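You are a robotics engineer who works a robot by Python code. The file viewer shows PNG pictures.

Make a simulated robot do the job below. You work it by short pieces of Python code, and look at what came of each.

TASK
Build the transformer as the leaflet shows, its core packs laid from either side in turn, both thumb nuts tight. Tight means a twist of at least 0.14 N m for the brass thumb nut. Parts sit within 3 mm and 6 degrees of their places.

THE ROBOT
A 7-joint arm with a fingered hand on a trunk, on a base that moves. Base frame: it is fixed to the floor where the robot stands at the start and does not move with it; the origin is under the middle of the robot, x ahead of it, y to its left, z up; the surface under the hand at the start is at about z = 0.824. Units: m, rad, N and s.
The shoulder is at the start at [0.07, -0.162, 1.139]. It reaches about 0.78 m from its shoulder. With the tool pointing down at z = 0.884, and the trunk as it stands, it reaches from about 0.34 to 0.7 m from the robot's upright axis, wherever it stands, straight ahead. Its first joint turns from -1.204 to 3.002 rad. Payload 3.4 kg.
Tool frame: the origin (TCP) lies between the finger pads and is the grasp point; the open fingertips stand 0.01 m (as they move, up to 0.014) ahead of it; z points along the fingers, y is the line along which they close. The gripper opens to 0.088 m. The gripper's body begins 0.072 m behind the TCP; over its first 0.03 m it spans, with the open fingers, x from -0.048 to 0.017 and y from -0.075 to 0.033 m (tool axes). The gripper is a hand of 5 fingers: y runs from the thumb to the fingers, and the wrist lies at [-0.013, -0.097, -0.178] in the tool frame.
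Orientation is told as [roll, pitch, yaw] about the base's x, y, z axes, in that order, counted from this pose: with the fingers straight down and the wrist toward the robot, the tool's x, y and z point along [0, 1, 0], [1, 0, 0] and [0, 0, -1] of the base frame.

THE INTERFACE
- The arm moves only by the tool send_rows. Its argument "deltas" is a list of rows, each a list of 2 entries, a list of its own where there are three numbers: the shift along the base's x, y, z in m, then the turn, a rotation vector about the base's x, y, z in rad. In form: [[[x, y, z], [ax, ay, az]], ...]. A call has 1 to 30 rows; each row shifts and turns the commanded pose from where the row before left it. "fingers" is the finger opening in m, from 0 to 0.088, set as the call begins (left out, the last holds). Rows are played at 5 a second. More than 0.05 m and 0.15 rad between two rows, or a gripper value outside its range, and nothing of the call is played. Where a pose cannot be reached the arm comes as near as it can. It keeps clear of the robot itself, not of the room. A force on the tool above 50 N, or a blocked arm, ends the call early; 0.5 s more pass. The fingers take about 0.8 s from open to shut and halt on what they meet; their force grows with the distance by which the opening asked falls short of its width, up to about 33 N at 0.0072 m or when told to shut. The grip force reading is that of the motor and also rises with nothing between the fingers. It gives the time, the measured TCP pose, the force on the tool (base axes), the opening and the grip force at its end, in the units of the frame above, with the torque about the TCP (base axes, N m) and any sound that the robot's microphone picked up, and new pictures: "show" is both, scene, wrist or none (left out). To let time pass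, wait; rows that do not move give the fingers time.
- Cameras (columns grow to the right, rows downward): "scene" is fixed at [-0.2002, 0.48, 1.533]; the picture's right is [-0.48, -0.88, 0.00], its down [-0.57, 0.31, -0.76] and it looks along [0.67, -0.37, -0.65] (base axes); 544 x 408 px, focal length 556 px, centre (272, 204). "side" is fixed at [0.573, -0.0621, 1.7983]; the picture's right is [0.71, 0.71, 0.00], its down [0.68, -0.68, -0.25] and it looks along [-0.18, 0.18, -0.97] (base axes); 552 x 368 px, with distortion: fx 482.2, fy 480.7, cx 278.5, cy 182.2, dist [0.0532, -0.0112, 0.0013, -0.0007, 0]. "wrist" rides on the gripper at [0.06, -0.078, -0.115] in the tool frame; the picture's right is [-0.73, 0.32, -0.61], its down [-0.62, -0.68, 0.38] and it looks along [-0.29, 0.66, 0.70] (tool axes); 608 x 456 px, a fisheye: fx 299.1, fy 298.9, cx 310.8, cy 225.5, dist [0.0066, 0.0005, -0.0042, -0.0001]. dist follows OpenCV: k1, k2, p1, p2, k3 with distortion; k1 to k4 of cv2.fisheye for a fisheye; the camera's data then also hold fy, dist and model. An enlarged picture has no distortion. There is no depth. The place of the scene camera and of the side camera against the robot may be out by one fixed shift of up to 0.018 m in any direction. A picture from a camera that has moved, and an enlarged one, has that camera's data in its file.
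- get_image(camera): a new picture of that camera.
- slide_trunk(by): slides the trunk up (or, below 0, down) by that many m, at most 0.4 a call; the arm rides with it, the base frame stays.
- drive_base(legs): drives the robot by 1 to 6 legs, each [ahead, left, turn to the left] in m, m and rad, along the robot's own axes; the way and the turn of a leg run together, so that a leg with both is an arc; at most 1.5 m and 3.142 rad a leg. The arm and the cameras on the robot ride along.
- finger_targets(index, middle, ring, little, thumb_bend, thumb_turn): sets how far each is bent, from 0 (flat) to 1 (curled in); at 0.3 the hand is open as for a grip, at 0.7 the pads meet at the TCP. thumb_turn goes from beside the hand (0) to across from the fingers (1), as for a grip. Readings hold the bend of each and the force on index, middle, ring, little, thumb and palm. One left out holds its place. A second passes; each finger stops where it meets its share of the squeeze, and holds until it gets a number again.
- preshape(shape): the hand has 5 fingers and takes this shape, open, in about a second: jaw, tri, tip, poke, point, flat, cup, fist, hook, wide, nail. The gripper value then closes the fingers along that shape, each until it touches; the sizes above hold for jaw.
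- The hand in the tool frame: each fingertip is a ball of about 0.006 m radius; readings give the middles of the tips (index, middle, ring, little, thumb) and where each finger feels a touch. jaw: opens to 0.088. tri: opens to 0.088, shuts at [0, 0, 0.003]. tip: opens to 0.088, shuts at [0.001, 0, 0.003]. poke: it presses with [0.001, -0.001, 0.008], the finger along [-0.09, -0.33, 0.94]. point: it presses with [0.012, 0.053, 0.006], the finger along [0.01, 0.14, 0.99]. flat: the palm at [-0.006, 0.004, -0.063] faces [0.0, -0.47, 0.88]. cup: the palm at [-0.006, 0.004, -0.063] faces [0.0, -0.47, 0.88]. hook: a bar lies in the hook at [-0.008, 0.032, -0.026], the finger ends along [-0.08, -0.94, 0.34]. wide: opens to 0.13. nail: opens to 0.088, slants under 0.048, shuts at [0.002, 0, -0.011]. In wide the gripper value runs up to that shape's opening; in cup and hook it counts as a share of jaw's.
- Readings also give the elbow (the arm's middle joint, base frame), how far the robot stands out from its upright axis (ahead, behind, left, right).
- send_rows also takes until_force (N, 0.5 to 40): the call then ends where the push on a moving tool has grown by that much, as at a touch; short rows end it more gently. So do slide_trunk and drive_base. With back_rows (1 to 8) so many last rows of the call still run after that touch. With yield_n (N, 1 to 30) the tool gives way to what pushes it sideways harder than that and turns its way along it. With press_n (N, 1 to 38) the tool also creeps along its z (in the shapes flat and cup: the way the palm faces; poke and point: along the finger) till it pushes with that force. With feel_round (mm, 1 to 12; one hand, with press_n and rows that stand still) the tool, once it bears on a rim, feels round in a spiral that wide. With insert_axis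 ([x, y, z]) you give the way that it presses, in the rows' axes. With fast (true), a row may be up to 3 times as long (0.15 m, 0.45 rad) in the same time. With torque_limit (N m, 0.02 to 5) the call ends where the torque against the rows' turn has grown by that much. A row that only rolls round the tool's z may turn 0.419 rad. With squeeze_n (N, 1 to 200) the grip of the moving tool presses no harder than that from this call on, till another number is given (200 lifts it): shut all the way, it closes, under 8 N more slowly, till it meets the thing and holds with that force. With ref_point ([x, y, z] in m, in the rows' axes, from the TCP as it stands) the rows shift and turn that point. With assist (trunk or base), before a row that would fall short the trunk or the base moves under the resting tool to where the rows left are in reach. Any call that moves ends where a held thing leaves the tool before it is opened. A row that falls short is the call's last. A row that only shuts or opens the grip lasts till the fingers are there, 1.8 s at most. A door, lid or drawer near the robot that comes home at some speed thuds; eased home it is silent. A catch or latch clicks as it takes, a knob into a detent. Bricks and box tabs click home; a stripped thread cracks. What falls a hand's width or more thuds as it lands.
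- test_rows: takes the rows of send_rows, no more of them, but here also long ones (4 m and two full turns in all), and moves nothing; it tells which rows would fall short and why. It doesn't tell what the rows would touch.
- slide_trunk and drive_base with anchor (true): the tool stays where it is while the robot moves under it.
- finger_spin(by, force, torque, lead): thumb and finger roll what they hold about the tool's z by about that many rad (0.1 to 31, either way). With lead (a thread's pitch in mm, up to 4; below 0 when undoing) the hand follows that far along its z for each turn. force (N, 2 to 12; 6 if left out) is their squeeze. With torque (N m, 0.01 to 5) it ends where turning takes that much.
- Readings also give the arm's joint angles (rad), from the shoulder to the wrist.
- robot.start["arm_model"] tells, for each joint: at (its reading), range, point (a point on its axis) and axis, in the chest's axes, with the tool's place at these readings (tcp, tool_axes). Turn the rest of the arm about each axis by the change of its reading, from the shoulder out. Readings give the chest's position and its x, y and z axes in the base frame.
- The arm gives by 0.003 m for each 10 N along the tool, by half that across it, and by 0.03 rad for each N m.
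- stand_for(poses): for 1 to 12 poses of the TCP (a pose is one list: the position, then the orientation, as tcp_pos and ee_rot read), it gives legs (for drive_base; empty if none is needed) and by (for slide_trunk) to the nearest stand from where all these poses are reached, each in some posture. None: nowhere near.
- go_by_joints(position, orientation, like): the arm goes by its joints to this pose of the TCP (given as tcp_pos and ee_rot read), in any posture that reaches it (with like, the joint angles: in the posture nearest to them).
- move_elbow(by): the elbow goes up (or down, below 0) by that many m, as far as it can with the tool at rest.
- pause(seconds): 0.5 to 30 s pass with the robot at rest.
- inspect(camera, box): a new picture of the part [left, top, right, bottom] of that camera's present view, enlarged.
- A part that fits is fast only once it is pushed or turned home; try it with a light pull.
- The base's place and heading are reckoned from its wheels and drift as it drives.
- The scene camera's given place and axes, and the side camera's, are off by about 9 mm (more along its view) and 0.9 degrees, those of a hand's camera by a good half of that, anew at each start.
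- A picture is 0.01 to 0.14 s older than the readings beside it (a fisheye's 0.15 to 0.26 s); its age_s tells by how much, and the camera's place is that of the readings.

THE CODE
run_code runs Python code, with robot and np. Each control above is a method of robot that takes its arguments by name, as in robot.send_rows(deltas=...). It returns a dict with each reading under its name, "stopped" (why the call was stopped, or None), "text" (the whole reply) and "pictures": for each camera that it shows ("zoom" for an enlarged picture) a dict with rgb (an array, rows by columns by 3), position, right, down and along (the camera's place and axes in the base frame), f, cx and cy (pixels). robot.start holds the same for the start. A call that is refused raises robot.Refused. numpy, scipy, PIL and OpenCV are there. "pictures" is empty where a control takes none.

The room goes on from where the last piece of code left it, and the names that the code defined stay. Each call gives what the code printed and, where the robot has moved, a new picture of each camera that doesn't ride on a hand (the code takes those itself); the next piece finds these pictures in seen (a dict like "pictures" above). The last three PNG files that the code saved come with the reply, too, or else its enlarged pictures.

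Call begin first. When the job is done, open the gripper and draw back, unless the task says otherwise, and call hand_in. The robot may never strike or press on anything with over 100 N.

Request:
begin()

```text
The code runs in /workdir/runs/start0.
time: 0.0
tcp_pos: [0.317, 0.1061, 1.09]
ee_rot: [0.0, 0.001, 0.0]
wrist_force: [0.0, 0.4, -0.1]
moment: [0.05, -0.02, 0.0]
grip_width: 0.0876
grasp_force: 0.1
shape: jaw
bend: [0.3, 0.3, 0.3, 0.3, 0.3, 0.97]
finger forces: [0.0, 0.1, 0.1, 0.0, 0.0, 0.1]
fingertips: [[0.005, 0.0491, 0.0022], [-0.0088, 0.0502, 0.0033], [-0.0232, 0.0503, 0.0], [-0.0357, 0.0487, -0.0157], [-0.0005, -0.05, 0.0007]]
joint angles: [2.393, 0.031, -1.655, 2.155, -1.464, 1.41, -1.035]
elbow: [0.2836, -0.1445, 1.3635]
trunk travel left (down, up): [-0.625, 0.315]
robot x, y, heading: [0.0026, -0.0001, 0.0]
stands out: [0.381, 0.261, 0.261, 0.261]
chest position: [0.0008, -0.0011, 1.1383]
chest axes: [[1.0, 0.0, -0.0004], [0.0, 1.0, 0.0005], [0.0004, -0.0005, 1.0]]
at 0 s; pictures: scene, side
```

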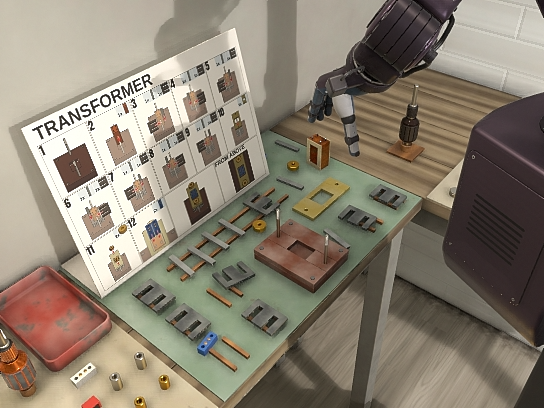

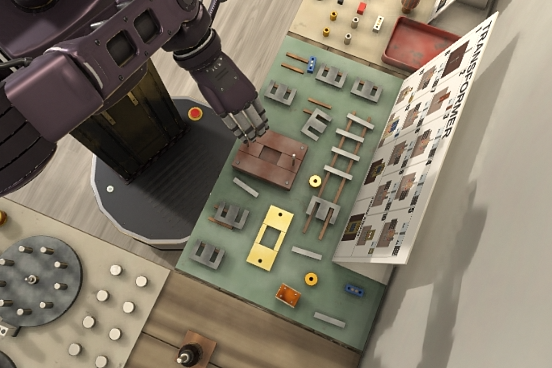

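```python
from PIL import Image
import os
print(robot.start.keys())
def save(p,name,scale=1):
    im=Image.fromarray(p['rgb'])
    if scale!=1: im=im.resize((int(im.width*scale),int(im.height*scale)),Image.LANCZOS)
    im.save(name)
for i,box in enumerate([[20,20,270,300],[20,100,150,230],[130,40,260,170]]):
    r=robot.inspect(camera='scene',box=box)
    p=r['pictures']['zoom']; print(p['rgb'].shape, r['text'][:300])
    save(p,f'z{i}.png')
print(robot.start['arm_model'])
```

```text
dict_keys(['stopped', 'text', 'time', 'tcp_pos', 'ee_rot', 'wrist_force', 'moment', 'grip_width', 'grasp_force', 'shape', 'bend', 'finger forces', 'fingertips', 'joint angles', 'elbow', 'trunk travel left (down, up)', 'robot x, y, heading', 'stands out', 'chest position', 'chest axes', 'pictures', 'arm_model'])
(408, 544, 3) 1.46 times; it has an f, cx and cy of its own
(408, 544, 3) 3.14 times; it has an f, cx and cy of its own
(408, 544, 3) 3.14 times; it has an f, cx and cy of its own
{'at': [2.39267, 0.03159, -1.65422, 2.15478, -1.46503, 1.41005, -1.03428], 'range': [[-1.15192, 2.96706], [-0.40143, 2.56563], [-2.56563, 2.56563], [0.03491, 2.51327], [-2.86234, 2.86234], [-1.41372, 1.41372], [-3.00197, 3.00197]], 'point': [[0.0695, -0.0945, 0.0001], [0.0695, -0.161, 0.0001], [0.1326, -0.1639, 0.068], [0.282, -0.1423, 0.2254], [0.2739, -0.0565, 0.2062], [0.2196, 0.0941, 0.1294], [0.2527, 0.094, 0.0855]], 'axis': [[0.0, -1.0, 0.0005], [0.7327, -0.0004, -0.6805], [0.6802, -0.0312, 0.7324], [-0.7284, 0.0837, 0.68], [-0.3062, 0.8481, -0.4324], [-0.6864, -0.5114, -0.517], [0.6021, -0.0009, -0.7984]], 'slides': [False, False, False, False, False, False, False], 'tcp': [0.3165, 0.1065, -0.0484], 'tool_axes': [[0.0004, 1.0, -0.0009], [1.0, -0.0004, 0.0003], [0.0003, -0.0009, -1.0]]}
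at 0 s; pictures: z0.png, z1.png, z2.png
```

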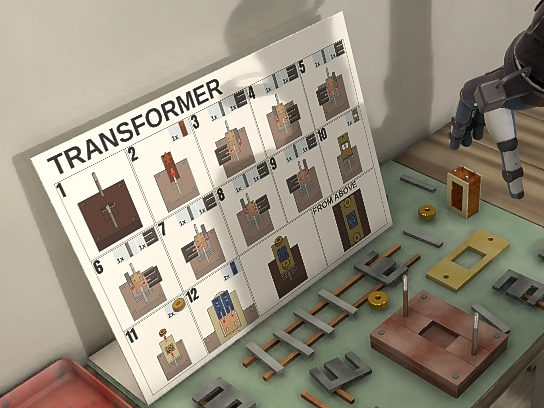

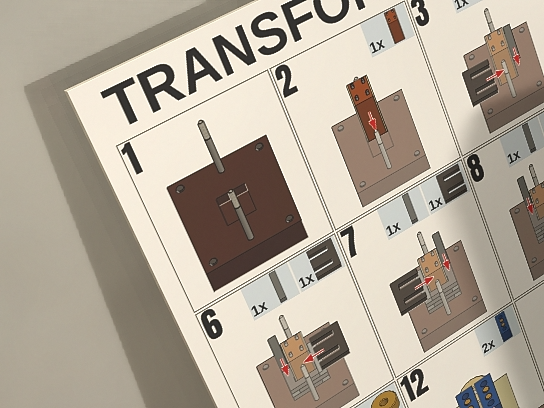

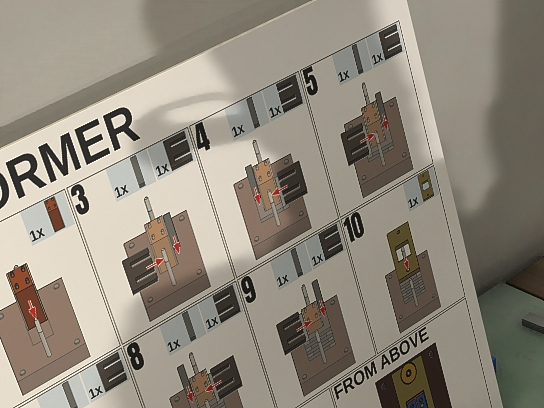

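```python
def zoom(cam,box):
    r=robot.inspect(camera=cam,box=box)
    return r['pictures']['zoom']
def mosaic(ps,name,cols=2,scale=1):
    ims=[p['rgb'] if isinstance(p,dict) else p for p in ps]
    h=max(i.shape[0] for i in ims); w=max(i.shape[1] for i in ims)
    rows=(len(ims)+cols-1)//cols
    M=np.zeros((rows*h,cols*w,3),np.uint8)
    for k,i in enumerate(ims):
        M[(k//cols)*h:(k//cols)*h+i.shape[0],(k%cols)*w:(k%cols)*w+i.shape[1]]=i
    im=Image.fromarray(M)
    if scale!=1: im=im.resize((int(im.width*scale),int(im.height*scale)),Image.LANCZOS)
    im.save(name)
def zc(cam,c,w=45):
    h=w*0.75
    return zoom(cam,[c[0]-w,c[1]-h,c[0]+w,c[1]+h])
cs=[(70,163),(120,140),(160,118),(194,98),(227,80),(96,210),(140,190),(174,168),(208,146),(237,124),(118,258),(155,232),(197,202),(240,170)]
ps=[zc('scene',c) for c in cs]
mosaic(ps[:4],'a.png');mosaic(ps[4:10],'b.png');mosaic(ps[10:],'c.png')
```

```text
at 0 s; pictures: a.png, b.png, c.png
```

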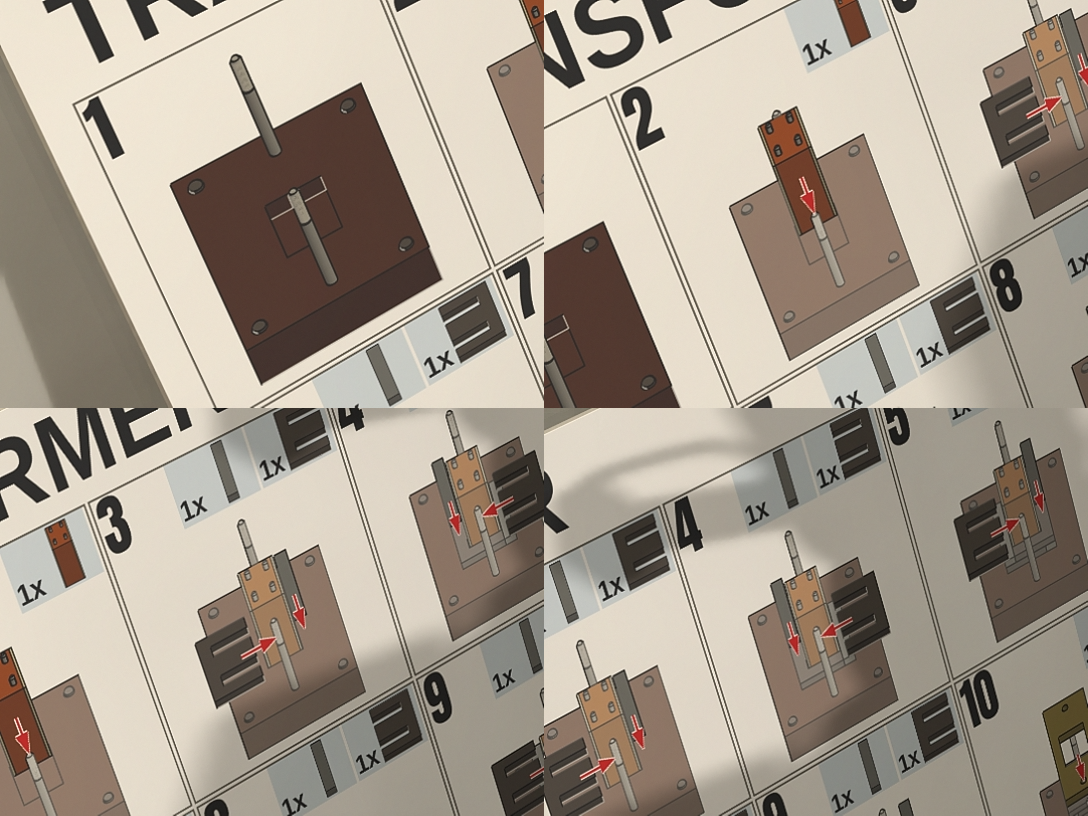

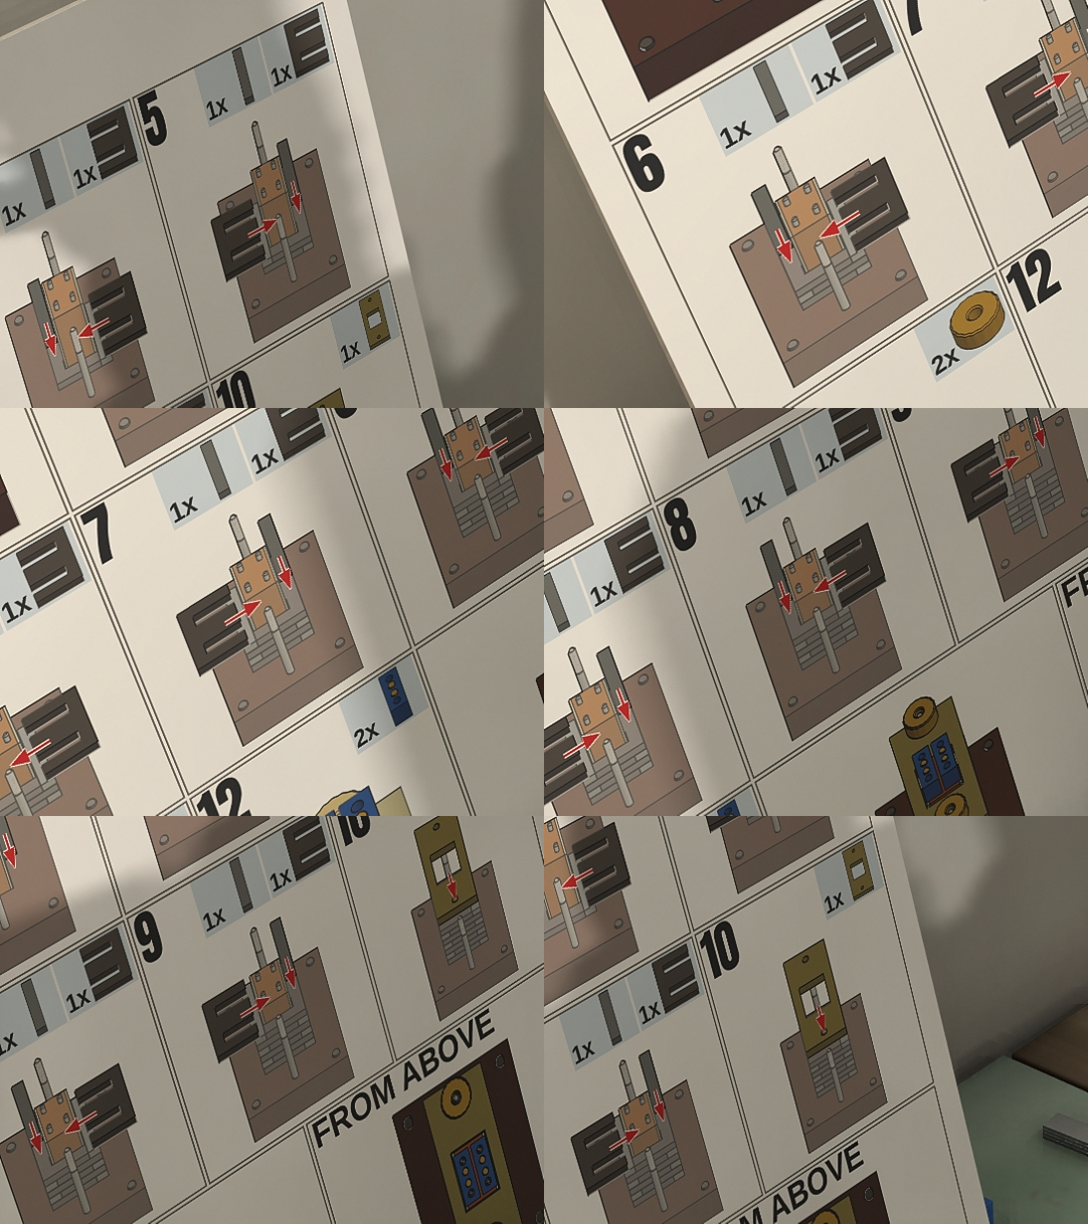

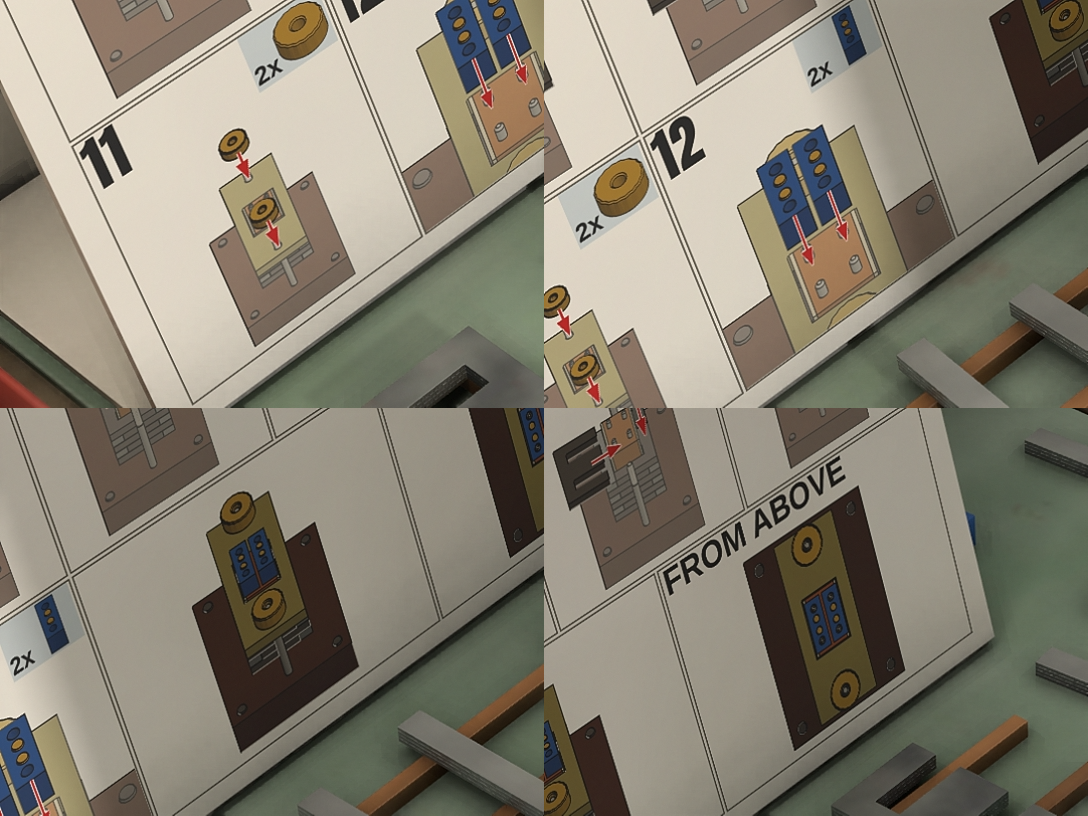

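```python
ps=[zc('side',c,70) for c in [(310,90),(290,160),(250,230),(320,280)]]
mosaic(ps,'a.png')
ps=[zc('scene',c,65) for c in [(300,170),(350,215),(300,260),(230,235),(190,300),(235,330)]]
mosaic(ps,'b.png')
for c in ['scene','side']:
    p=robot.start['pictures'][c]; print({k:v for k,v in p.items() if k!='rgb'})
r=robot.get_image(camera='wrist'); p=r['pictures']['wrist']; print({k:v for k,v in p.items() if k!='rgb'}); save(p,'c.png',1.5)
```

```text
{'position': array([-0.2002,  0.48  ,  1.533 ]), 'right': array([-0.4806, -0.8769,  0.    ]), 'down': array([-0.5656,  0.31  , -0.7642]), 'along': array([ 0.6701, -0.3673, -0.645 ]), 'f': 556.3, 'cx': 272.0, 'cy': 204.0, 'age_s': 0.079}
{'position': array([ 0.573 , -0.0621,  1.7983]), 'right': array([0.7066, 0.7076, 0.    ]), 'down': array([ 0.6848, -0.6838, -0.2518]), 'along': array([-0.1782,  0.1779, -0.9678]), 'f': 482.2, 'cx': 278.5, 'cy': 182.2, 'fy': 480.7, 'dist': array([ 0.0532, -0.0112,  0.0013, -0.0007,  0.    ]), 'model': 'radial', 'age_s': 0.074}
{'position': array([0.2392, 0.1669, 1.2049]), 'right': array([ 0.323 , -0.7259,  0.6072]), 'down': array([-0.6817, -0.6235, -0.3829]), 'along': array([ 0.6566, -0.2902, -0.6962]), 'f': 299.1, 'cx': 310.8, 'cy': 225.5, 'fy': 298.9, 'dist': array([ 0.0066,  0.0005, -0.0042, -0.0001]), 'model': 'fisheye', 'age_s': 0.235}
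at 0 s; pictures: a.png, b.png, c.png
```

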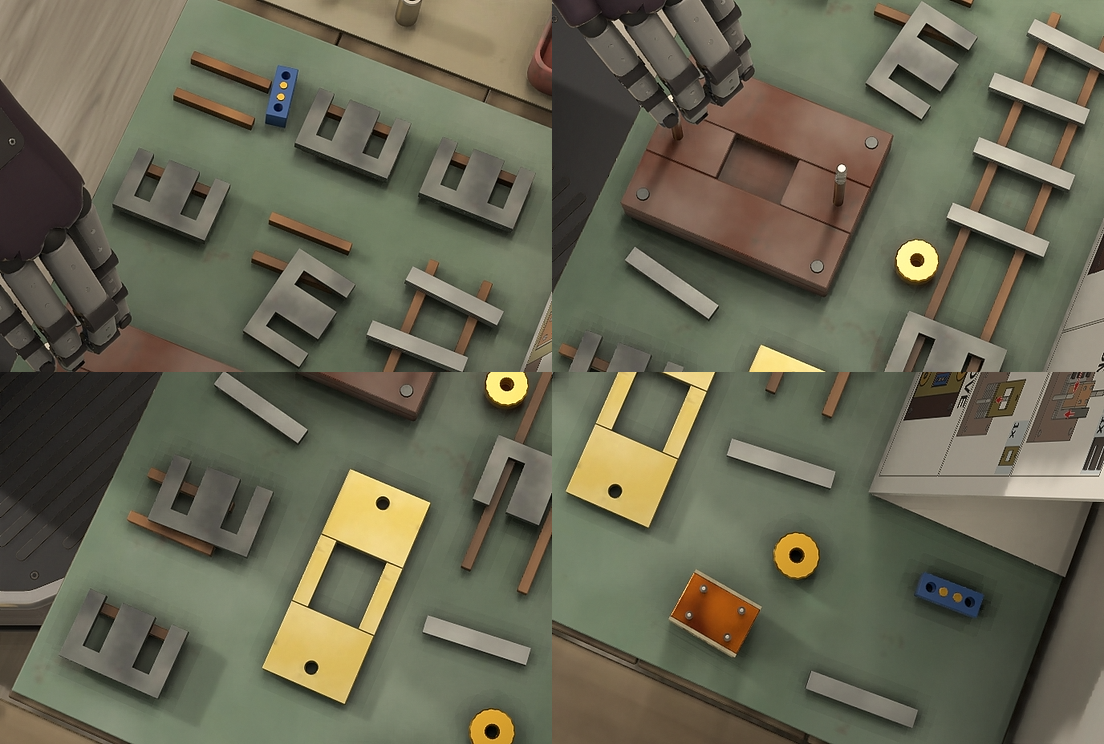

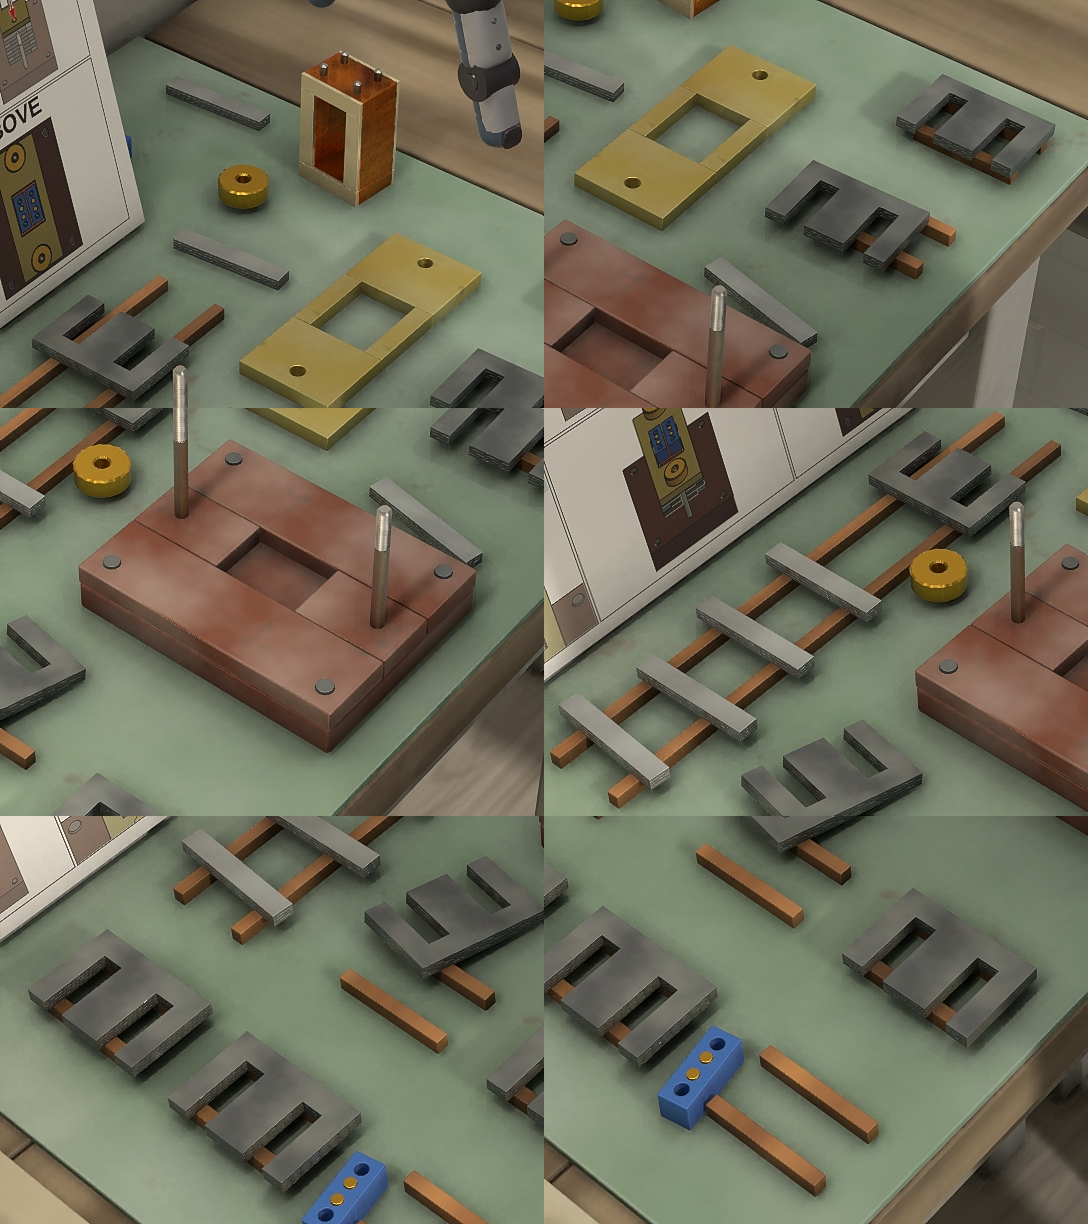

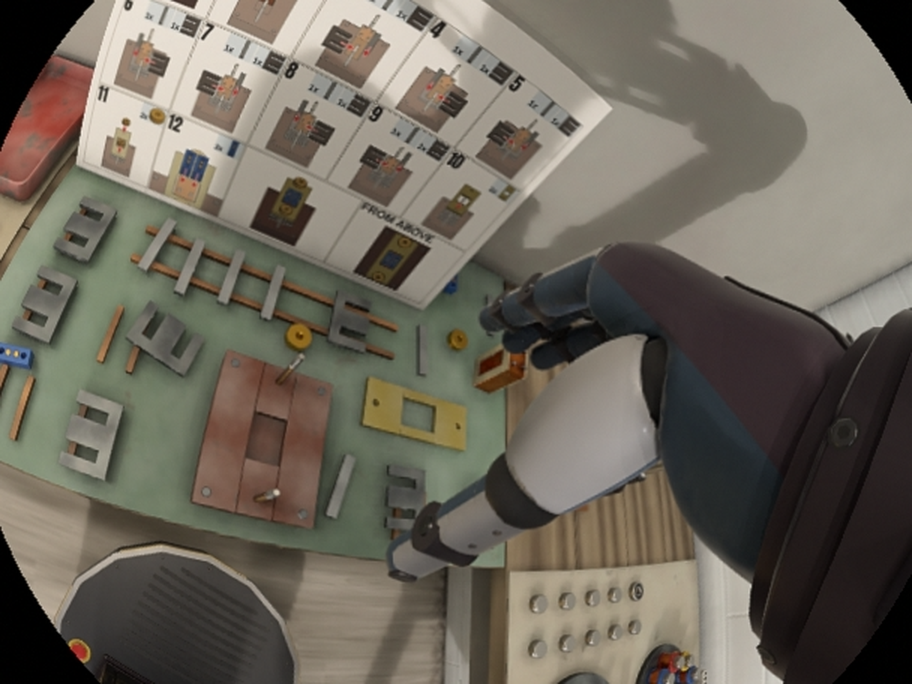

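```python
import cv2
from scipy.spatial.transform import Rotation as Rot
def camR(p): return np.array([p['right'],p['down'],p['along']],float)
def proj(p,P):
    P=np.atleast_2d(np.array(P,float))
    Q=(P-p['position'])@camR(p).T
    x=Q[:,0]/Q[:,2]; y=Q[:,1]/Q[:,2]
    m=p.get('model'); fy=p.get('fy',p['f'])
    if m=='fisheye':
        r=np.hypot(Q[:,0],Q[:,1]); th=np.arctan2(r,Q[:,2]); k=p['dist']
        td=th*(1+k[0]*th**2+k[1]*th**4+k[2]*th**6+k[3]*th**8)
        x=Q[:,0]/np.maximum(r,1e-12)*td; y=Q[:,1]/np.maximum(r,1e-12)*td
    elif m=='radial':
        k1,k2,p1,p2,k3=p['dist']; r2=x*x+y*y; s=1+k1*r2+k2*r2**2+k3*r2**3
        x,y=x*s+2*p1*x*y+p2*(r2+2*x*x), y*s+p1*(r2+2*y*y)+2*p2*x*y
    return np.stack([p['f']*x+p['cx'],fy*y+p['cy']],1)
def ray(p,uv):
    uv=np.atleast_2d(np.array(uv,float)); m=p.get('model'); fy=p.get('fy',p['f'])
    K=np.array([[p['f'],0,p['cx']],[0,fy,p['cy']],[0,0,1.]])
    if m=='fisheye':
        x=(uv[:,0]-p['cx'])/p['f']; y=(uv[:,1]-p['cy'])/fy; td=np.hypot(x,y); th=td.copy(); k=p['dist']
        for _ in range(10): th=td/(1+k[0]*th**2+k[1]*th**4+k[2]*th**6+k[3]*th**8)
        d=np.stack([x/np.maximum(td,1e-12)*np.sin(th),y/np.maximum(td,1e-12)*np.sin(th),np.cos(th)],1)
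    else:
        if m=='radial': n=cv2.undistortPoints(uv.reshape(-1,1,2),K,np.array(p['dist'],float)).reshape(-1,2)
        else: n=np.stack([(uv[:,0]-p['cx'])/p['f'],(uv[:,1]-p['cy'])/fy],1)
        d=np.c_[n,np.ones(len(n))]
    d=d@camR(p); return d/np.linalg.norm(d,axis=1,keepdims=True)
def back(p,uv,z):
    d=ray(p,uv); t=(z-p['position'][2])/d[:,2]; return p['position']+d*t[:,None]
def ortho(p,xr,yr,z,res=0.0005,grid=0.05):
    # picture: up = +x, left = +y
    xs=np.arange(xr[1],xr[0],-res); ys=np.arange(yr[1],yr[0],-res)
    X,Y=np.meshgrid(xs,ys,indexing='ij')
    uv=proj(p,np.c_[X.ravel(),Y.ravel(),np.full(X.size,z)]).astype(np.float32).reshape(X.shape+(2,))
    im=cv2.remap(p['rgb'],uv[...,0],uv[...,1],cv2.INTER_CUBIC)
    im=np.ascontiguousarray(im)
    if grid:
        for x in np.arange(np.ceil(xr[0]/grid)*grid,xr[1],grid):
            r=int(round((xr[1]-x)/res)); cv2.line(im,(0,r),(12,r),(255,0,0),1); cv2.putText(im,f'{x:.2f}',(14,r+4),0,0.4,(255,0,0),1)
            for y in np.arange(np.ceil(yr[0]/grid)*grid,yr[1],grid):
                c=int(round((yr[1]-y)/res)); cv2.drawMarker(im,(c,r),(255,0,0),cv2.MARKER_CROSS,5,1)
        for y in np.arange(np.ceil(yr[0]/grid)*grid,yr[1],grid):
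            c=int(round((yr[1]-y)/res)); cv2.putText(im,f'{y:.2f}',(c-14,12),0,0.4,(255,0,0),1)
    return im
S0=robot.start['pictures']
Image.fromarray(ortho(S0['side'],(0.2,0.75),(-0.3,0.45),0.826,0.0007)).save('a.png')
Image.fromarray(ortho(S0['scene'],(0.2,0.75),(-0.3,0.45),0.826,0.0007)).save('b.png')
Image.fromarray(ortho(p,(0.2,0.75),(-0.3,0.45),0.826,0.0007)).save('c.png')
```

```text
at 0 s; pictures: a.png, b.png, c.png
```

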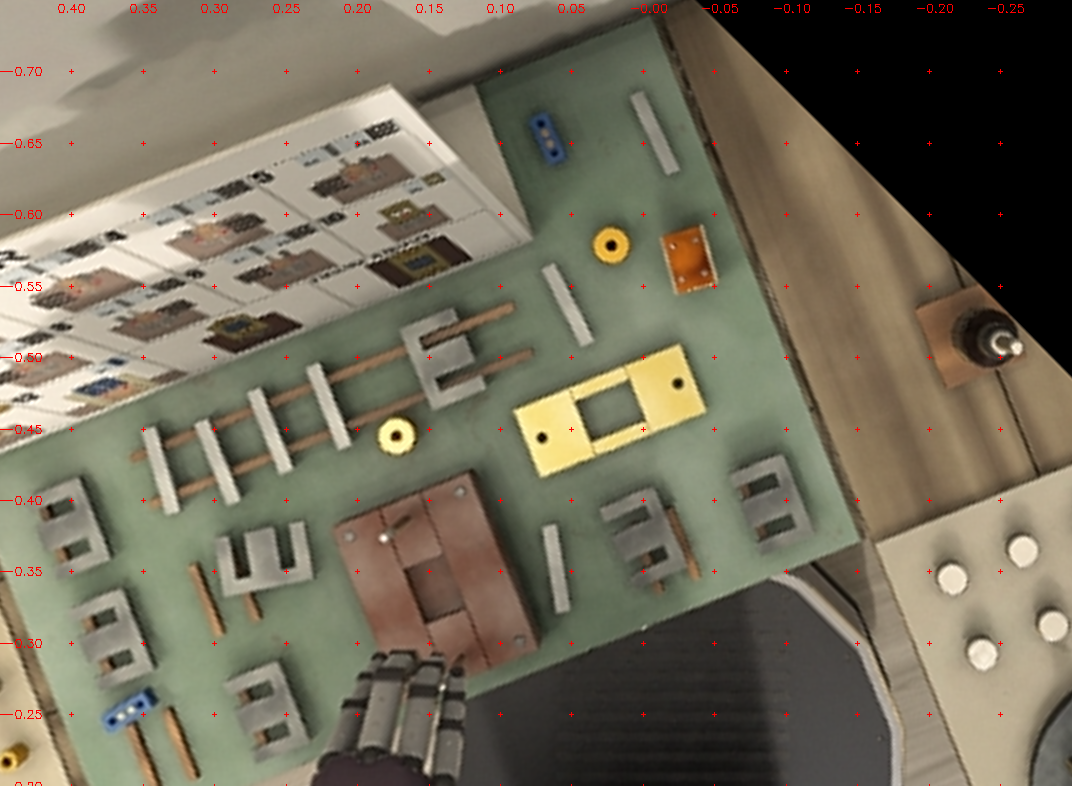

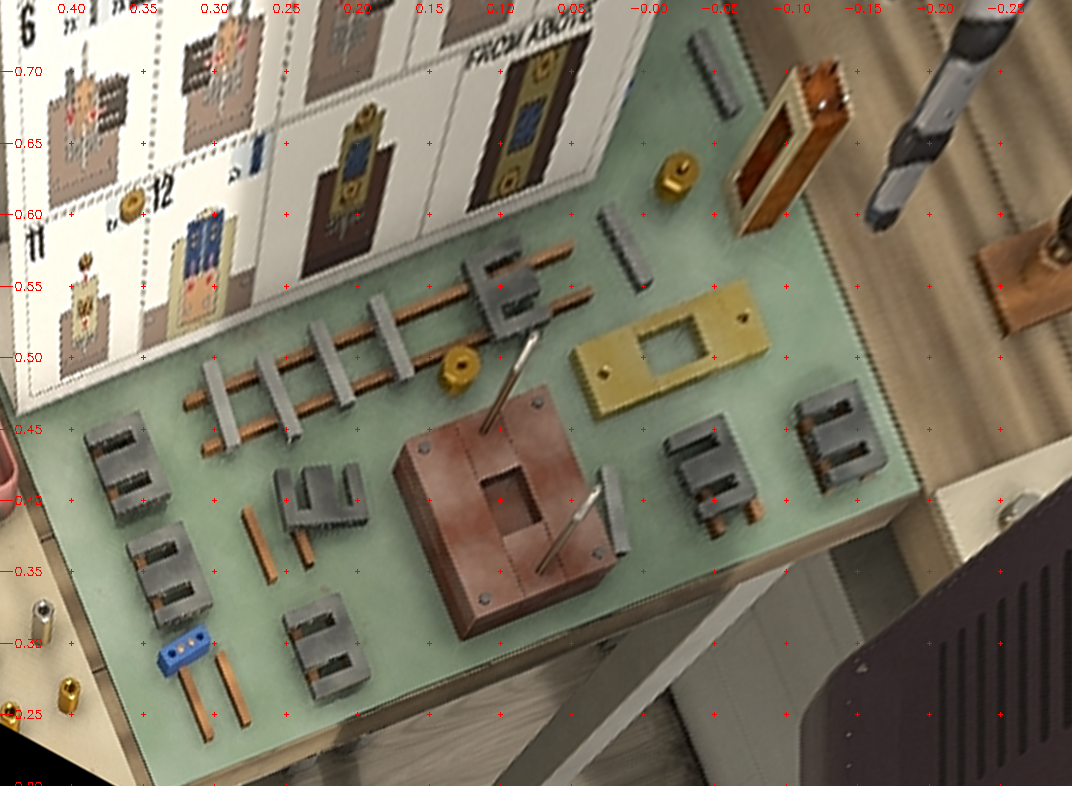

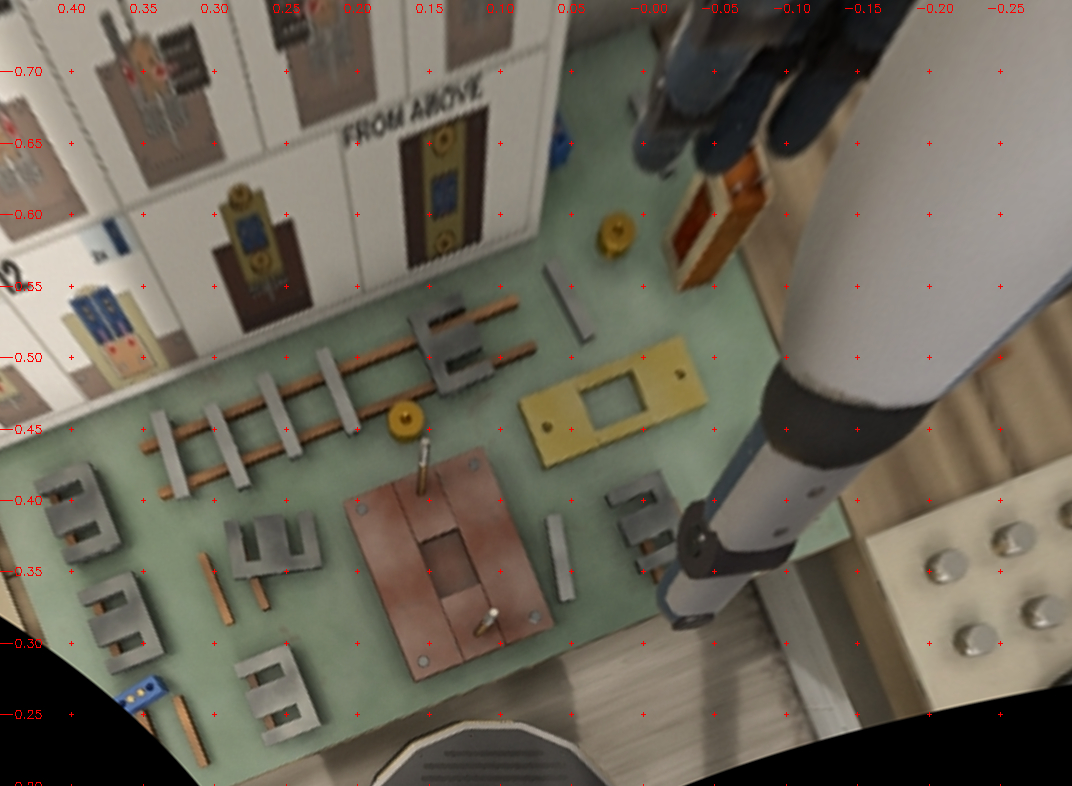

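```python
import time
np.set_printoptions(precision=4,suppress=True,linewidth=160)
ims=[]
for sh in ['tip','nail','tri']:
    r=robot.preshape(shape=sh)
    print(sh,r['grip_width'],r['bend'],r['fingertips'])
    for w in [0.06,0.025]:
        r=robot.send_rows(deltas=[[[0,0,0],[0,0,0]]]*3,fingers=w)
        print('  ',w,r['grip_width'],r['bend'],r['fingertips'])
        ims.append(zoom('scene',[285,40,415,170]))
mosaic(ims,'a.png')
print(r['text'])
```

```text
tip 0.0883 [0.31, 0.9, 0.92, 0.92, 0.33, 0.97] [[-0.0003, 0.049, 0.0015], [-0.0075, -0.0031, -0.0353], [-0.0212, -0.006, -0.0421], [-0.031, -0.0073, -0.0464], [-0.0005, -0.05, 0.0007]]
   0.06 0.0566 [0.43, 0.93, 0.95, 0.96, 0.44, 1.0] [[0.0004, 0.036, 0.0031], [-0.0074, -0.0035, -0.0391], [-0.0208, -0.0055, -0.0464], [-0.0308, -0.0072, -0.0518], [-0.0006, -0.0363, 0.002]]
   0.025 0.0253 [0.58, 0.93, 0.95, 0.96, 0.59, 1.0] [[0.0004, 0.0182, 0.0033], [-0.0074, -0.0035, -0.0391], [-0.0208, -0.0055, -0.0464], [-0.0308, -0.0072, -0.0518], [-0.0005, -0.0188, 0.0024]]
nail 0.0798 [0.33, 0.93, 0.95, 0.96, 0.33, 0.97] [[-0.0003, 0.0458, 0.0026], [-0.0074, -0.0035, -0.0391], [-0.0208, -0.0055, -0.0464], [-0.0308, -0.0072, -0.0518], [0.0003, -0.0491, 0.0014]]
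   0.06 0.0598 [0.45, 0.93, 0.95, 0.96, 0.38, 1.0] [[0.0006, 0.0357, -0.0029], [-0.0068, -0.0022, -0.0402], [-0.0212, -0.0046, -0.0463], [-0.0307, -0.0071, -0.0506], [-0.0007, -0.0373, -0.0056]]
   0.025 0.025 [0.7, 0.93, 0.95, 0.96, 0.5, 1.0] [[0.0008, 0.0192, -0.0098], [-0.0068, -0.0022, -0.0402], [-0.0209, -0.0059, -0.0465], [-0.0302, -0.007, -0.0519], [0.0007, -0.0188, -0.0113]]
tri 0.0804 [0.31, 0.34, 0.95, 0.96, 0.34, 0.98] [[0.0065, 0.048, 0.0029], [-0.0071, 0.0454, 0.0036], [-0.0209, -0.0059, -0.0465], [-0.0302, -0.007, -0.0519], [0.0002, -0.0498, 0.0012]]
   0.06 0.0612 [0.43, 0.43, 0.95, 0.96, 0.42, 0.99] [[0.0074, 0.0366, 0.0025], [-0.0083, 0.0356, 0.0035], [-0.0209, -0.0057, -0.0466], [-0.0296, -0.0071, -0.0512], [-0.0001, -0.0374, 0.0031]]
   0.025 0.0233 [0.58, 0.59, 0.95, 0.96, 0.59, 1.0] [[0.0075, 0.0176, 0.0036], [-0.0083, 0.0172, 0.0028], [-0.0203, -0.0058, -0.0459], [-0.0296, -0.0071, -0.0512], [0.0008, -0.0189, 0.0024]]
time: 12.7
tcp_pos: [0.3165, 0.106, 1.09]
ee_rot: [0.0, 0.001, 0.0]
wrist_force: [0.3, -0.2, 0.8]
mean force: [-0.14, -0.01, -0.15]
moment: [-0.01, 0.04, -0.03]
grip_width: 0.0233
grasp_force: 0.1
shape: tri
bend: [0.58, 0.59, 0.95, 0.96, 0.59, 1.0]
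finger forces: [0.0, 0.0, 0.1, 0.1, 0.0, 0.0]
fingertips: [[0.0075, 0.0176, 0.0036], [-0.0083, 0.0172, 0.0028], [-0.0203, -0.0058, -0.0459], [-0.0296, -0.0071, -0.0512], [0.0008, -0.0189, 0.0024]]
joint angles: [2.393, 0.031, -1.653, 2.155, -1.464, 1.41, -1.033]
elbow: [0.2837, -0.1445, 1.3651]
joints allow a turn about the tool's z of: [0.873, -1.571]
trunk travel left (down, up): [-0.625, 0.315]
robot x, y, heading: [0.0026, -0.0001, 0.0]
stands out: [0.367, 0.261, 0.261, 0.261]
chest position: [0.0007, -0.0011, 1.1383]
chest axes: [[1.0, 0.0, -0.0004], [0.0, 1.0, 0.0005], [0.0004, -0.0005, 1.0]]
at 13 s; pictures: scene, side, a.png
```

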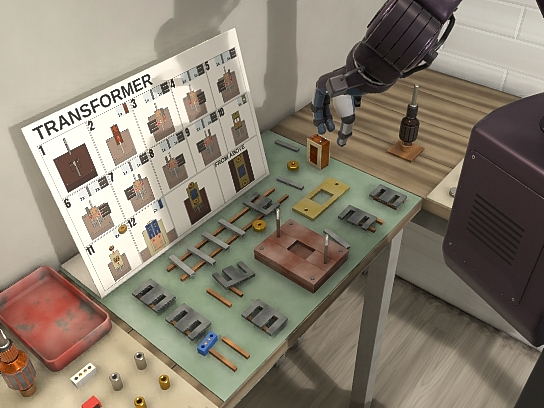

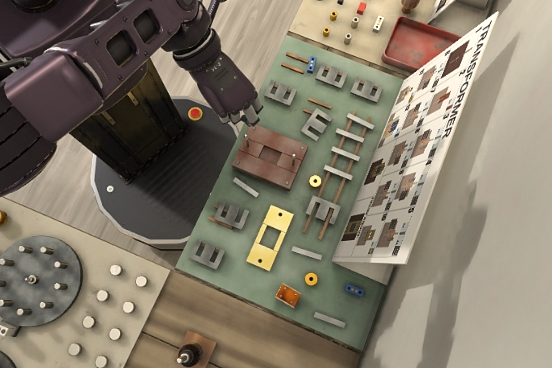

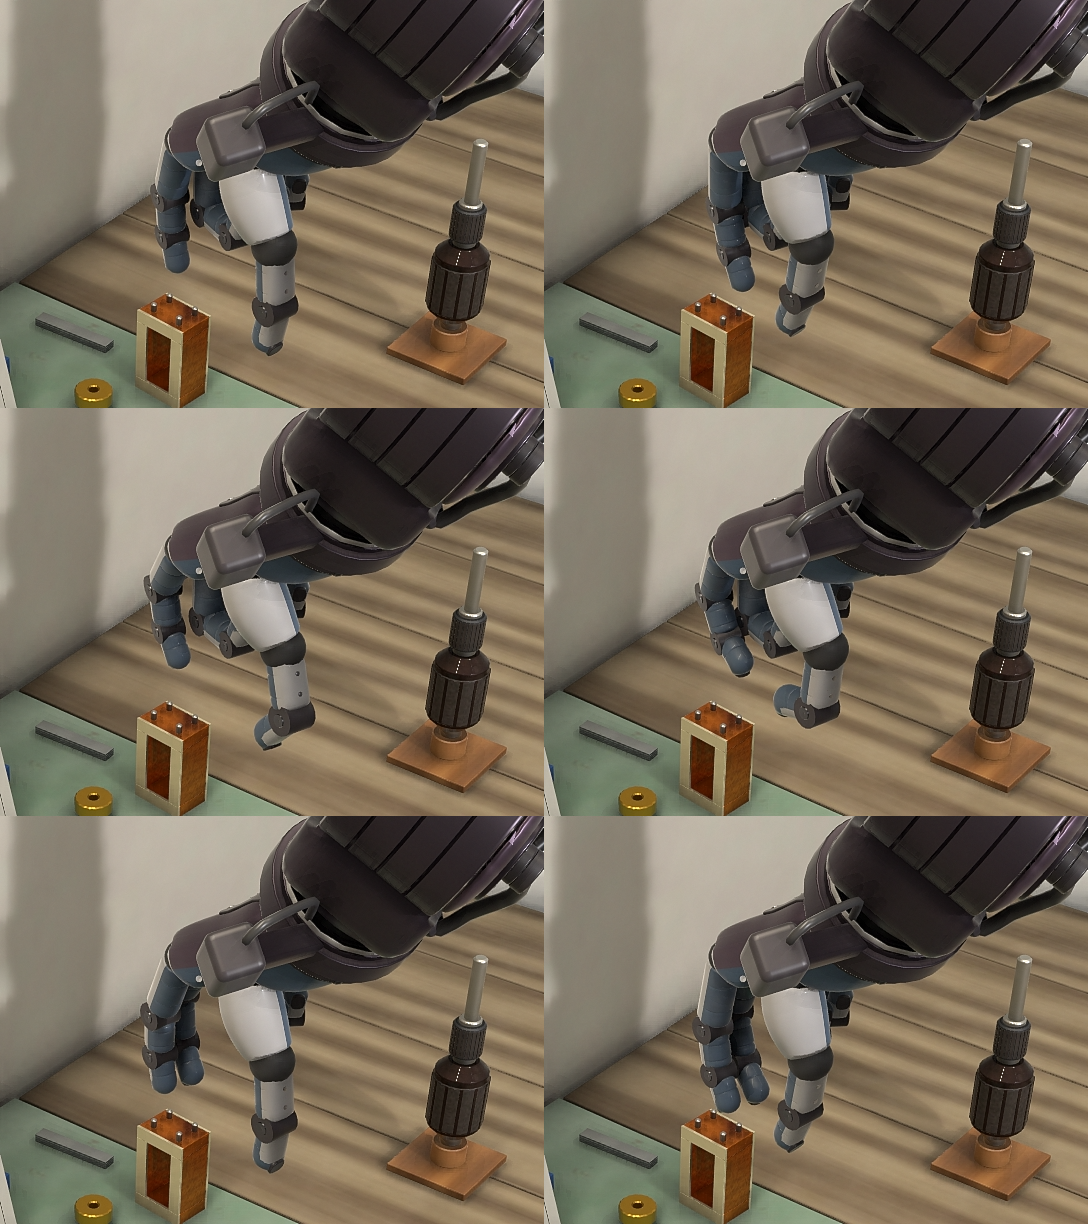

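```python
R0=np.array([[0,1,0],[1,0,0],[0,0,-1.]]).T
def Rof(rpy): return Rot.from_euler('xyz',rpy).as_matrix()@R0
def rpyof(R): return Rot.from_matrix(R@R0.T).as_euler('xyz')
def Ryaw(deg,tx=0,ty=0):
    # yaw about base z; then tilts about the tool's own x and y
    return Rot.from_euler('z',deg,degrees=True).as_matrix()@R0@Rot.from_euler('y',ty,degrees=True).as_matrix()@Rot.from_euler('x',tx,degrees=True).as_matrix()
for pos in [(0.34,0.14,0.85),(0.39,0.39,0.835),(0.41,-0.09,0.835),(0.65,0.07,0.835),(0.25,0.26,0.835)]:
    for yaw in [-160,-115,-70,-25,20,65,110,155]:
        try:
            r=robot.stand_for(poses=[list(pos)+list(rpyof(Ryaw(yaw)))])
            print(pos,yaw,r['text'][:150].replace('\n',' | '))
        except robot.Refused as e: print('ref',e)
```

```text
(0.34, 0.14, 0.85) -160 legs: [[0.075, 0.0, 0.0]] | by: 0.0
(0.34, 0.14, 0.85) -115 legs: [[0.0, 0.075, 0.0]] | by: 0.0
(0.34, 0.14, 0.85) -70 legs: [[0.0, 0.075, 0.0]] | by: 0.0
(0.34, 0.14, 0.85) -25 legs: [[-0.075, 0.0, 0.0]] | by: 0.0
(0.34, 0.14, 0.85) 20 legs: [] | by: 0.0
(0.34, 0.14, 0.85) 65 legs: [] | by: 0.0
(0.34, 0.14, 0.85) 110 legs: [] | by: 0.0
(0.34, 0.14, 0.85) 155 legs: [] | by: -0.1
(0.39, 0.39, 0.835) -160 legs: [[0.15, 0.225, 0.0]] | by: -0.1
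(0.39, 0.39, 0.835) -115 legs: [[0.075, 0.3, 0.0]] | by: 0.0
(0.39, 0.39, 0.835) -70 legs: [[0.0, 0.3, 0.0]] | by: 0.0
(0.39, 0.39, 0.835) -25 legs: [[0.0, 0.3, 0.0]] | by: 0.0
(0.39, 0.39, 0.835) 20 legs: [[0.0, 0.15, 0.0]] | by: 0.0
(0.39, 0.39, 0.835) 65 legs: [[0.075, 0.075, 0.0]] | by: 0.0
(0.39, 0.39, 0.835) 110 legs: [[0.075, 0.15, 0.0]] | by: 0.0
(0.39, 0.39, 0.835) 155 legs: [[0.15, 0.15, 0.0]] | by: -0.1
(0.41, -0.09, 0.835) -160 legs: [] | by: 0.0
(0.41, -0.09, 0.835) -115 legs: [] | by: 0.0
(0.41, -0.09, 0.835) -70 legs: [] | by: 0.0
(0.41, -0.09, 0.835) -25 legs: [] | by: 0.0
(0.41, -0.09, 0.835) 20 legs: [] | by: 0.0
(0.41, -0.09, 0.835) 65 legs: [] | by: 0.0
(0.41, -0.09, 0.835) 110 legs: [] | by: 0.0
(0.41, -0.09, 0.835) 155 legs: [] | by: 0.0
(0.65, 0.07, 0.835) -160 legs: [[0.225, 0.15, 0.0], [0.0, 0.0, 0.262]] | by: 0.0
(0.65, 0.07, 0.835) -115 legs: [[0.225, 0.15, 0.0]] | by: 0.0
(0.65, 0.07, 0.835) -70 legs: [[0.15, 0.15, 0.0]] | by: 0.0
(0.65, 0.07, 0.835) -25 legs: [[0.075, 0.075, 0.0]] | by: -0.1
(0.65, 0.07, 0.835) 20 legs: [[0.075, 0.075, 0.0]] | by: 0.0
(0.65, 0.07, 0.835) 65 legs: [[0.075, 0.075, 0.0], [0.0, 0.0, 0.262]] | by: 0.0
(0.65, 0.07, 0.835) 110 legs: [[0.225, 0.15, 0.0]] | by: 0.0
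(0.65, 0.07, 0.835) 155 legs: [[0.225, 0.15, 0.0], [0.0, 0.0, 0.262]] | by: 0.0
(0.25, 0.26, 0.835) -160 legs: [[0.075, 0.075, 0.0]] | by: 0.0
(0.25, 0.26, 0.835) -115 legs: [[0.0, 0.225, 0.0]] | by: 0.0
(0.25, 0.26, 0.835) -70 legs: [[0.0, 0.225, 0.0]] | by: 0.0
(0.25, 0.26, 0.835) -25 legs: [[-0.075, 0.15, 0.0]] | by: 0.0
(0.25, 0.26, 0.835) 20 legs: [[-0.075, 0.075, 0.0]] | by: 0.0
(0.25, 0.26, 0.835) 65 legs: [] | by: 0.0
(0.25, 0.26, 0.835) 110 legs: [] | by: 0.0
(0.25, 0.26, 0.835) 155 legs: [[0.075, 0.0, 0.0]] | by: 0.0
at 13 s; pictures: scene, side
```

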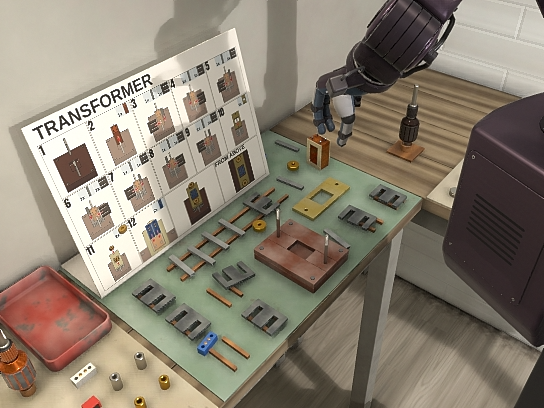

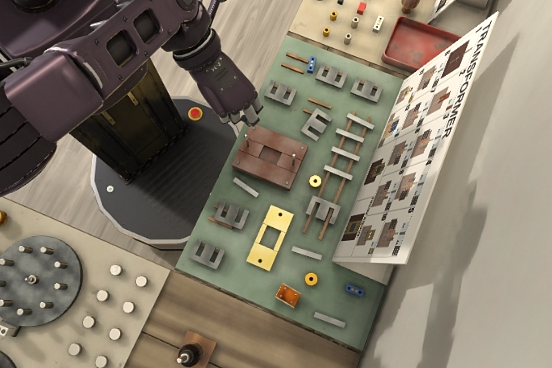

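```python
AM=robot.start['arm_model']
q_at=np.array(AM['at']); QR=np.array(AM['range']); JP=np.array(AM['point']); JA=np.array(AM['axis']); JA/=np.linalg.norm(JA,axis=1,keepdims=True)
TCP0=np.array(AM['tcp']); TA0=np.array(AM['tool_axes']).T
def rodr(a,t):
    K=np.array([[0,-a[2],a[1]],[a[2],0,-a[0]],[-a[1],a[0],0]]); return np.eye(3)+np.sin(t)*K+(1-np.cos(t))*K@K
def fk(q):
    R=np.eye(3); t=np.zeros(3); ps=[]; ax=[]
    for i in range(7):
        ps.append(R@JP[i]+t); ax.append(R@JA[i])
        Ri=rodr(JA[i],q[i]-q_at[i]); t=R@(JP[i]-Ri@JP[i])+t; R=R@Ri
    return R@TCP0+t,R@TA0,np.array(ps),np.array(ax)
def ik(p,R,q0,it=60,marg=0.03,center=0.0):
    q=np.array(q0,float); mid=QR.mean(1); half=(QR[:,1]-QR[:,0])/2
    for k in range(it):
        pc,Rc,ps,ax=fk(q)
        e=np.r_[p-pc,0.3*cv2.Rodrigues(R@Rc.T)[0].ravel()]
        if np.linalg.norm(e)<2e-4 and (center==0 or k>25): return q,True
        J=np.vstack([np.cross(ax,pc-ps).T,0.3*ax.T])
        act=np.ones(7)
        for _ in range(2):
            Ja=J*act
            Jp=Ja.T@np.linalg.inv(Ja@Ja.T+1e-4*np.eye(6))
            dq=Jp@e
            if center and k<25: dq+=(np.eye(7)-Jp@Ja)@(-center*act*((q-mid)/half)**5)
            hit=((q<=QR[:,0]+marg+1e-9)&(dq<0))|((q>=QR[:,1]-marg-1e-9)&(dq>0))
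            if not hit.any(): break
            act[hit]=0
        m=np.abs(dq).max()
        if m>0.4: dq*=0.4/m
        q=np.clip(q+dq,QR[:,0]+marg,QR[:,1]-marg)
    return q,False
print(fk(np.array(r['joint angles']) if 'joint angles' in r else q_at)[:2])
for i in range(7): print(i,JP[i],JA[i])
q0=np.zeros(7); pc,Rc,ps,ax=fk(q0); print(pc,Rc,ps,ax,sep='\n')
rng=np.random.default_rng(0)
def iks(p,R,n=12):
    out=[]
    for _ in range(n):
        q,ok=ik(p,R,rng.uniform(QR[:,0],QR[:,1]),center=0.3)
        if ok: out.append(q)
    return out
t=time.time()
for yaw in range(-180,180,30):
    s=iks(np.array([0.37,-0.15,-0.28]),Ryaw(yaw))
    s.sort(key=lambda q:-np.minimum(q-QR[:,0],QR[:,1]-q).min())
    print(yaw,len(s))
    for q in s[:2]: print('    ',q.round(2),'elbow',fk(q)[2][3].round(2))
print(time.time()-t)
```

```text
(array([ 0.3165,  0.1065, -0.0484]), array([[ 0.0004,  1.    ,  0.0003],
       [ 1.    , -0.0004, -0.0009],
       [-0.0009,  0.0003, -1.    ]]))
0 [ 0.0695 -0.0945  0.0001] [ 0.     -1.      0.0005]
1 [ 0.0695 -0.161   0.0001] [ 0.7327 -0.0004 -0.6805]
2 [ 0.1326 -0.1639  0.068 ] [ 0.6802 -0.0312  0.7324]
3 [ 0.282  -0.1423  0.2254] [-0.7284  0.0837  0.68  ]
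4 [ 0.2739 -0.0565  0.2062] [-0.3062  0.8481 -0.4324]
5 [0.2196 0.0941 0.1294] [-0.6864 -0.5114 -0.517 ]
6 [0.2527 0.094  0.0855] [ 0.6021 -0.0009 -0.7984]
[ 0.0401 -0.1488 -0.7702]
[[ 0.0001  0.7989 -0.6015]
 [ 1.     -0.0004 -0.0004]
 [-0.0005 -0.6015 -0.7989]]
[[ 0.0695 -0.0945  0.0001]
 [ 0.0695 -0.161   0.0002]
 [ 0.0695 -0.1611 -0.0926]
 [ 0.098  -0.1612 -0.3088]
 [ 0.0695 -0.1612 -0.3924]
 [ 0.0697 -0.1613 -0.5699]
 [ 0.0698 -0.1614 -0.6249]]
[[ 0.     -1.      0.0005]
 [-1.     -0.0001 -0.0004]
 [ 0.0004 -0.0005 -1.    ]
 [ 0.0001 -1.      0.0005]
 [ 0.0005 -0.0005 -1.    ]
 [ 0.     -1.      0.0005]
 [ 0.0005 -0.0005 -1.    ]]
-180 2
     [ 1.78  0.6  -2.25  1.75 -0.91  1.38  0.84] elbow [ 0.34 -0.32  0.04]
     [ 1.78  0.6  -2.25  1.75 -0.91  1.38  0.84] elbow [ 0.34 -0.32  0.04]
-150 2
     [ 1.88  0.41 -2.39  1.81  2.14 -1.38 -2.63] elbow [ 0.35 -0.27  0.07]
     [ 1.88  0.41 -2.39  1.81 -1.01  1.38  0.51] elbow [ 0.35 -0.27  0.07]
-120 2
     [ 1.94  0.3  -2.46  1.96 -1.22  1.35  0.28] elbow [ 0.36 -0.23  0.09]
     [ 1.94  0.3  -2.46  1.96 -1.22  1.35  0.28] elbow [ 0.36 -0.23  0.09]
-90 1
     [ 1.99  0.24 -2.5   2.15 -1.53  1.32  0.11] elbow [ 0.36 -0.22  0.1 ]
-60 1
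     [ 2.    0.28 -2.54  2.35 -1.94  1.34 -0.06] elbow [ 0.35 -0.23  0.1 ]
-30 0
0 0
30 4
     [-1.03  2.26  0.36  2.45  0.21 -0.68  1.71] elbow [ 0.26 -0.39  0.08]
     [ 0.94  1.23 -1.35  2.45  0.69 -1.02  0.84] elbow [ 0.18 -0.44 -0.07]
60 6
     [ 0.54  1.17 -0.79  2.28  1.25 -1.   -0.12] elbow [ 0.16 -0.44 -0.11]
     [ 1.27  1.26 -1.65  2.28  1.25 -0.71  0.01] elbow [ 0.18 -0.45 -0.04]
90 5
     [ 0.92  1.14 -1.16  2.08  1.71 -1.05 -0.82] elbow [ 0.2  -0.43 -0.08]
     [ 0.88  1.14 -1.11  2.08  1.7  -1.07 -0.81] elbow [ 0.2  -0.43 -0.09]
120 8
     [ 1.47  1.01 -1.81  1.9  -1.06  1.11  1.71] elbow [ 0.26 -0.41 -0.02]
     [ 1.47  1.01 -1.8   1.9  -1.06  1.11  1.71] elbow [ 0.25 -0.41 -0.03]
150 1
     [ 1.65  0.81 -2.05  1.78 -0.93  1.28  1.24] elbow [ 0.3  -0.37  0.01]
5.566430568695068
at 13 s; pictures: none, as the robot has not moved
```

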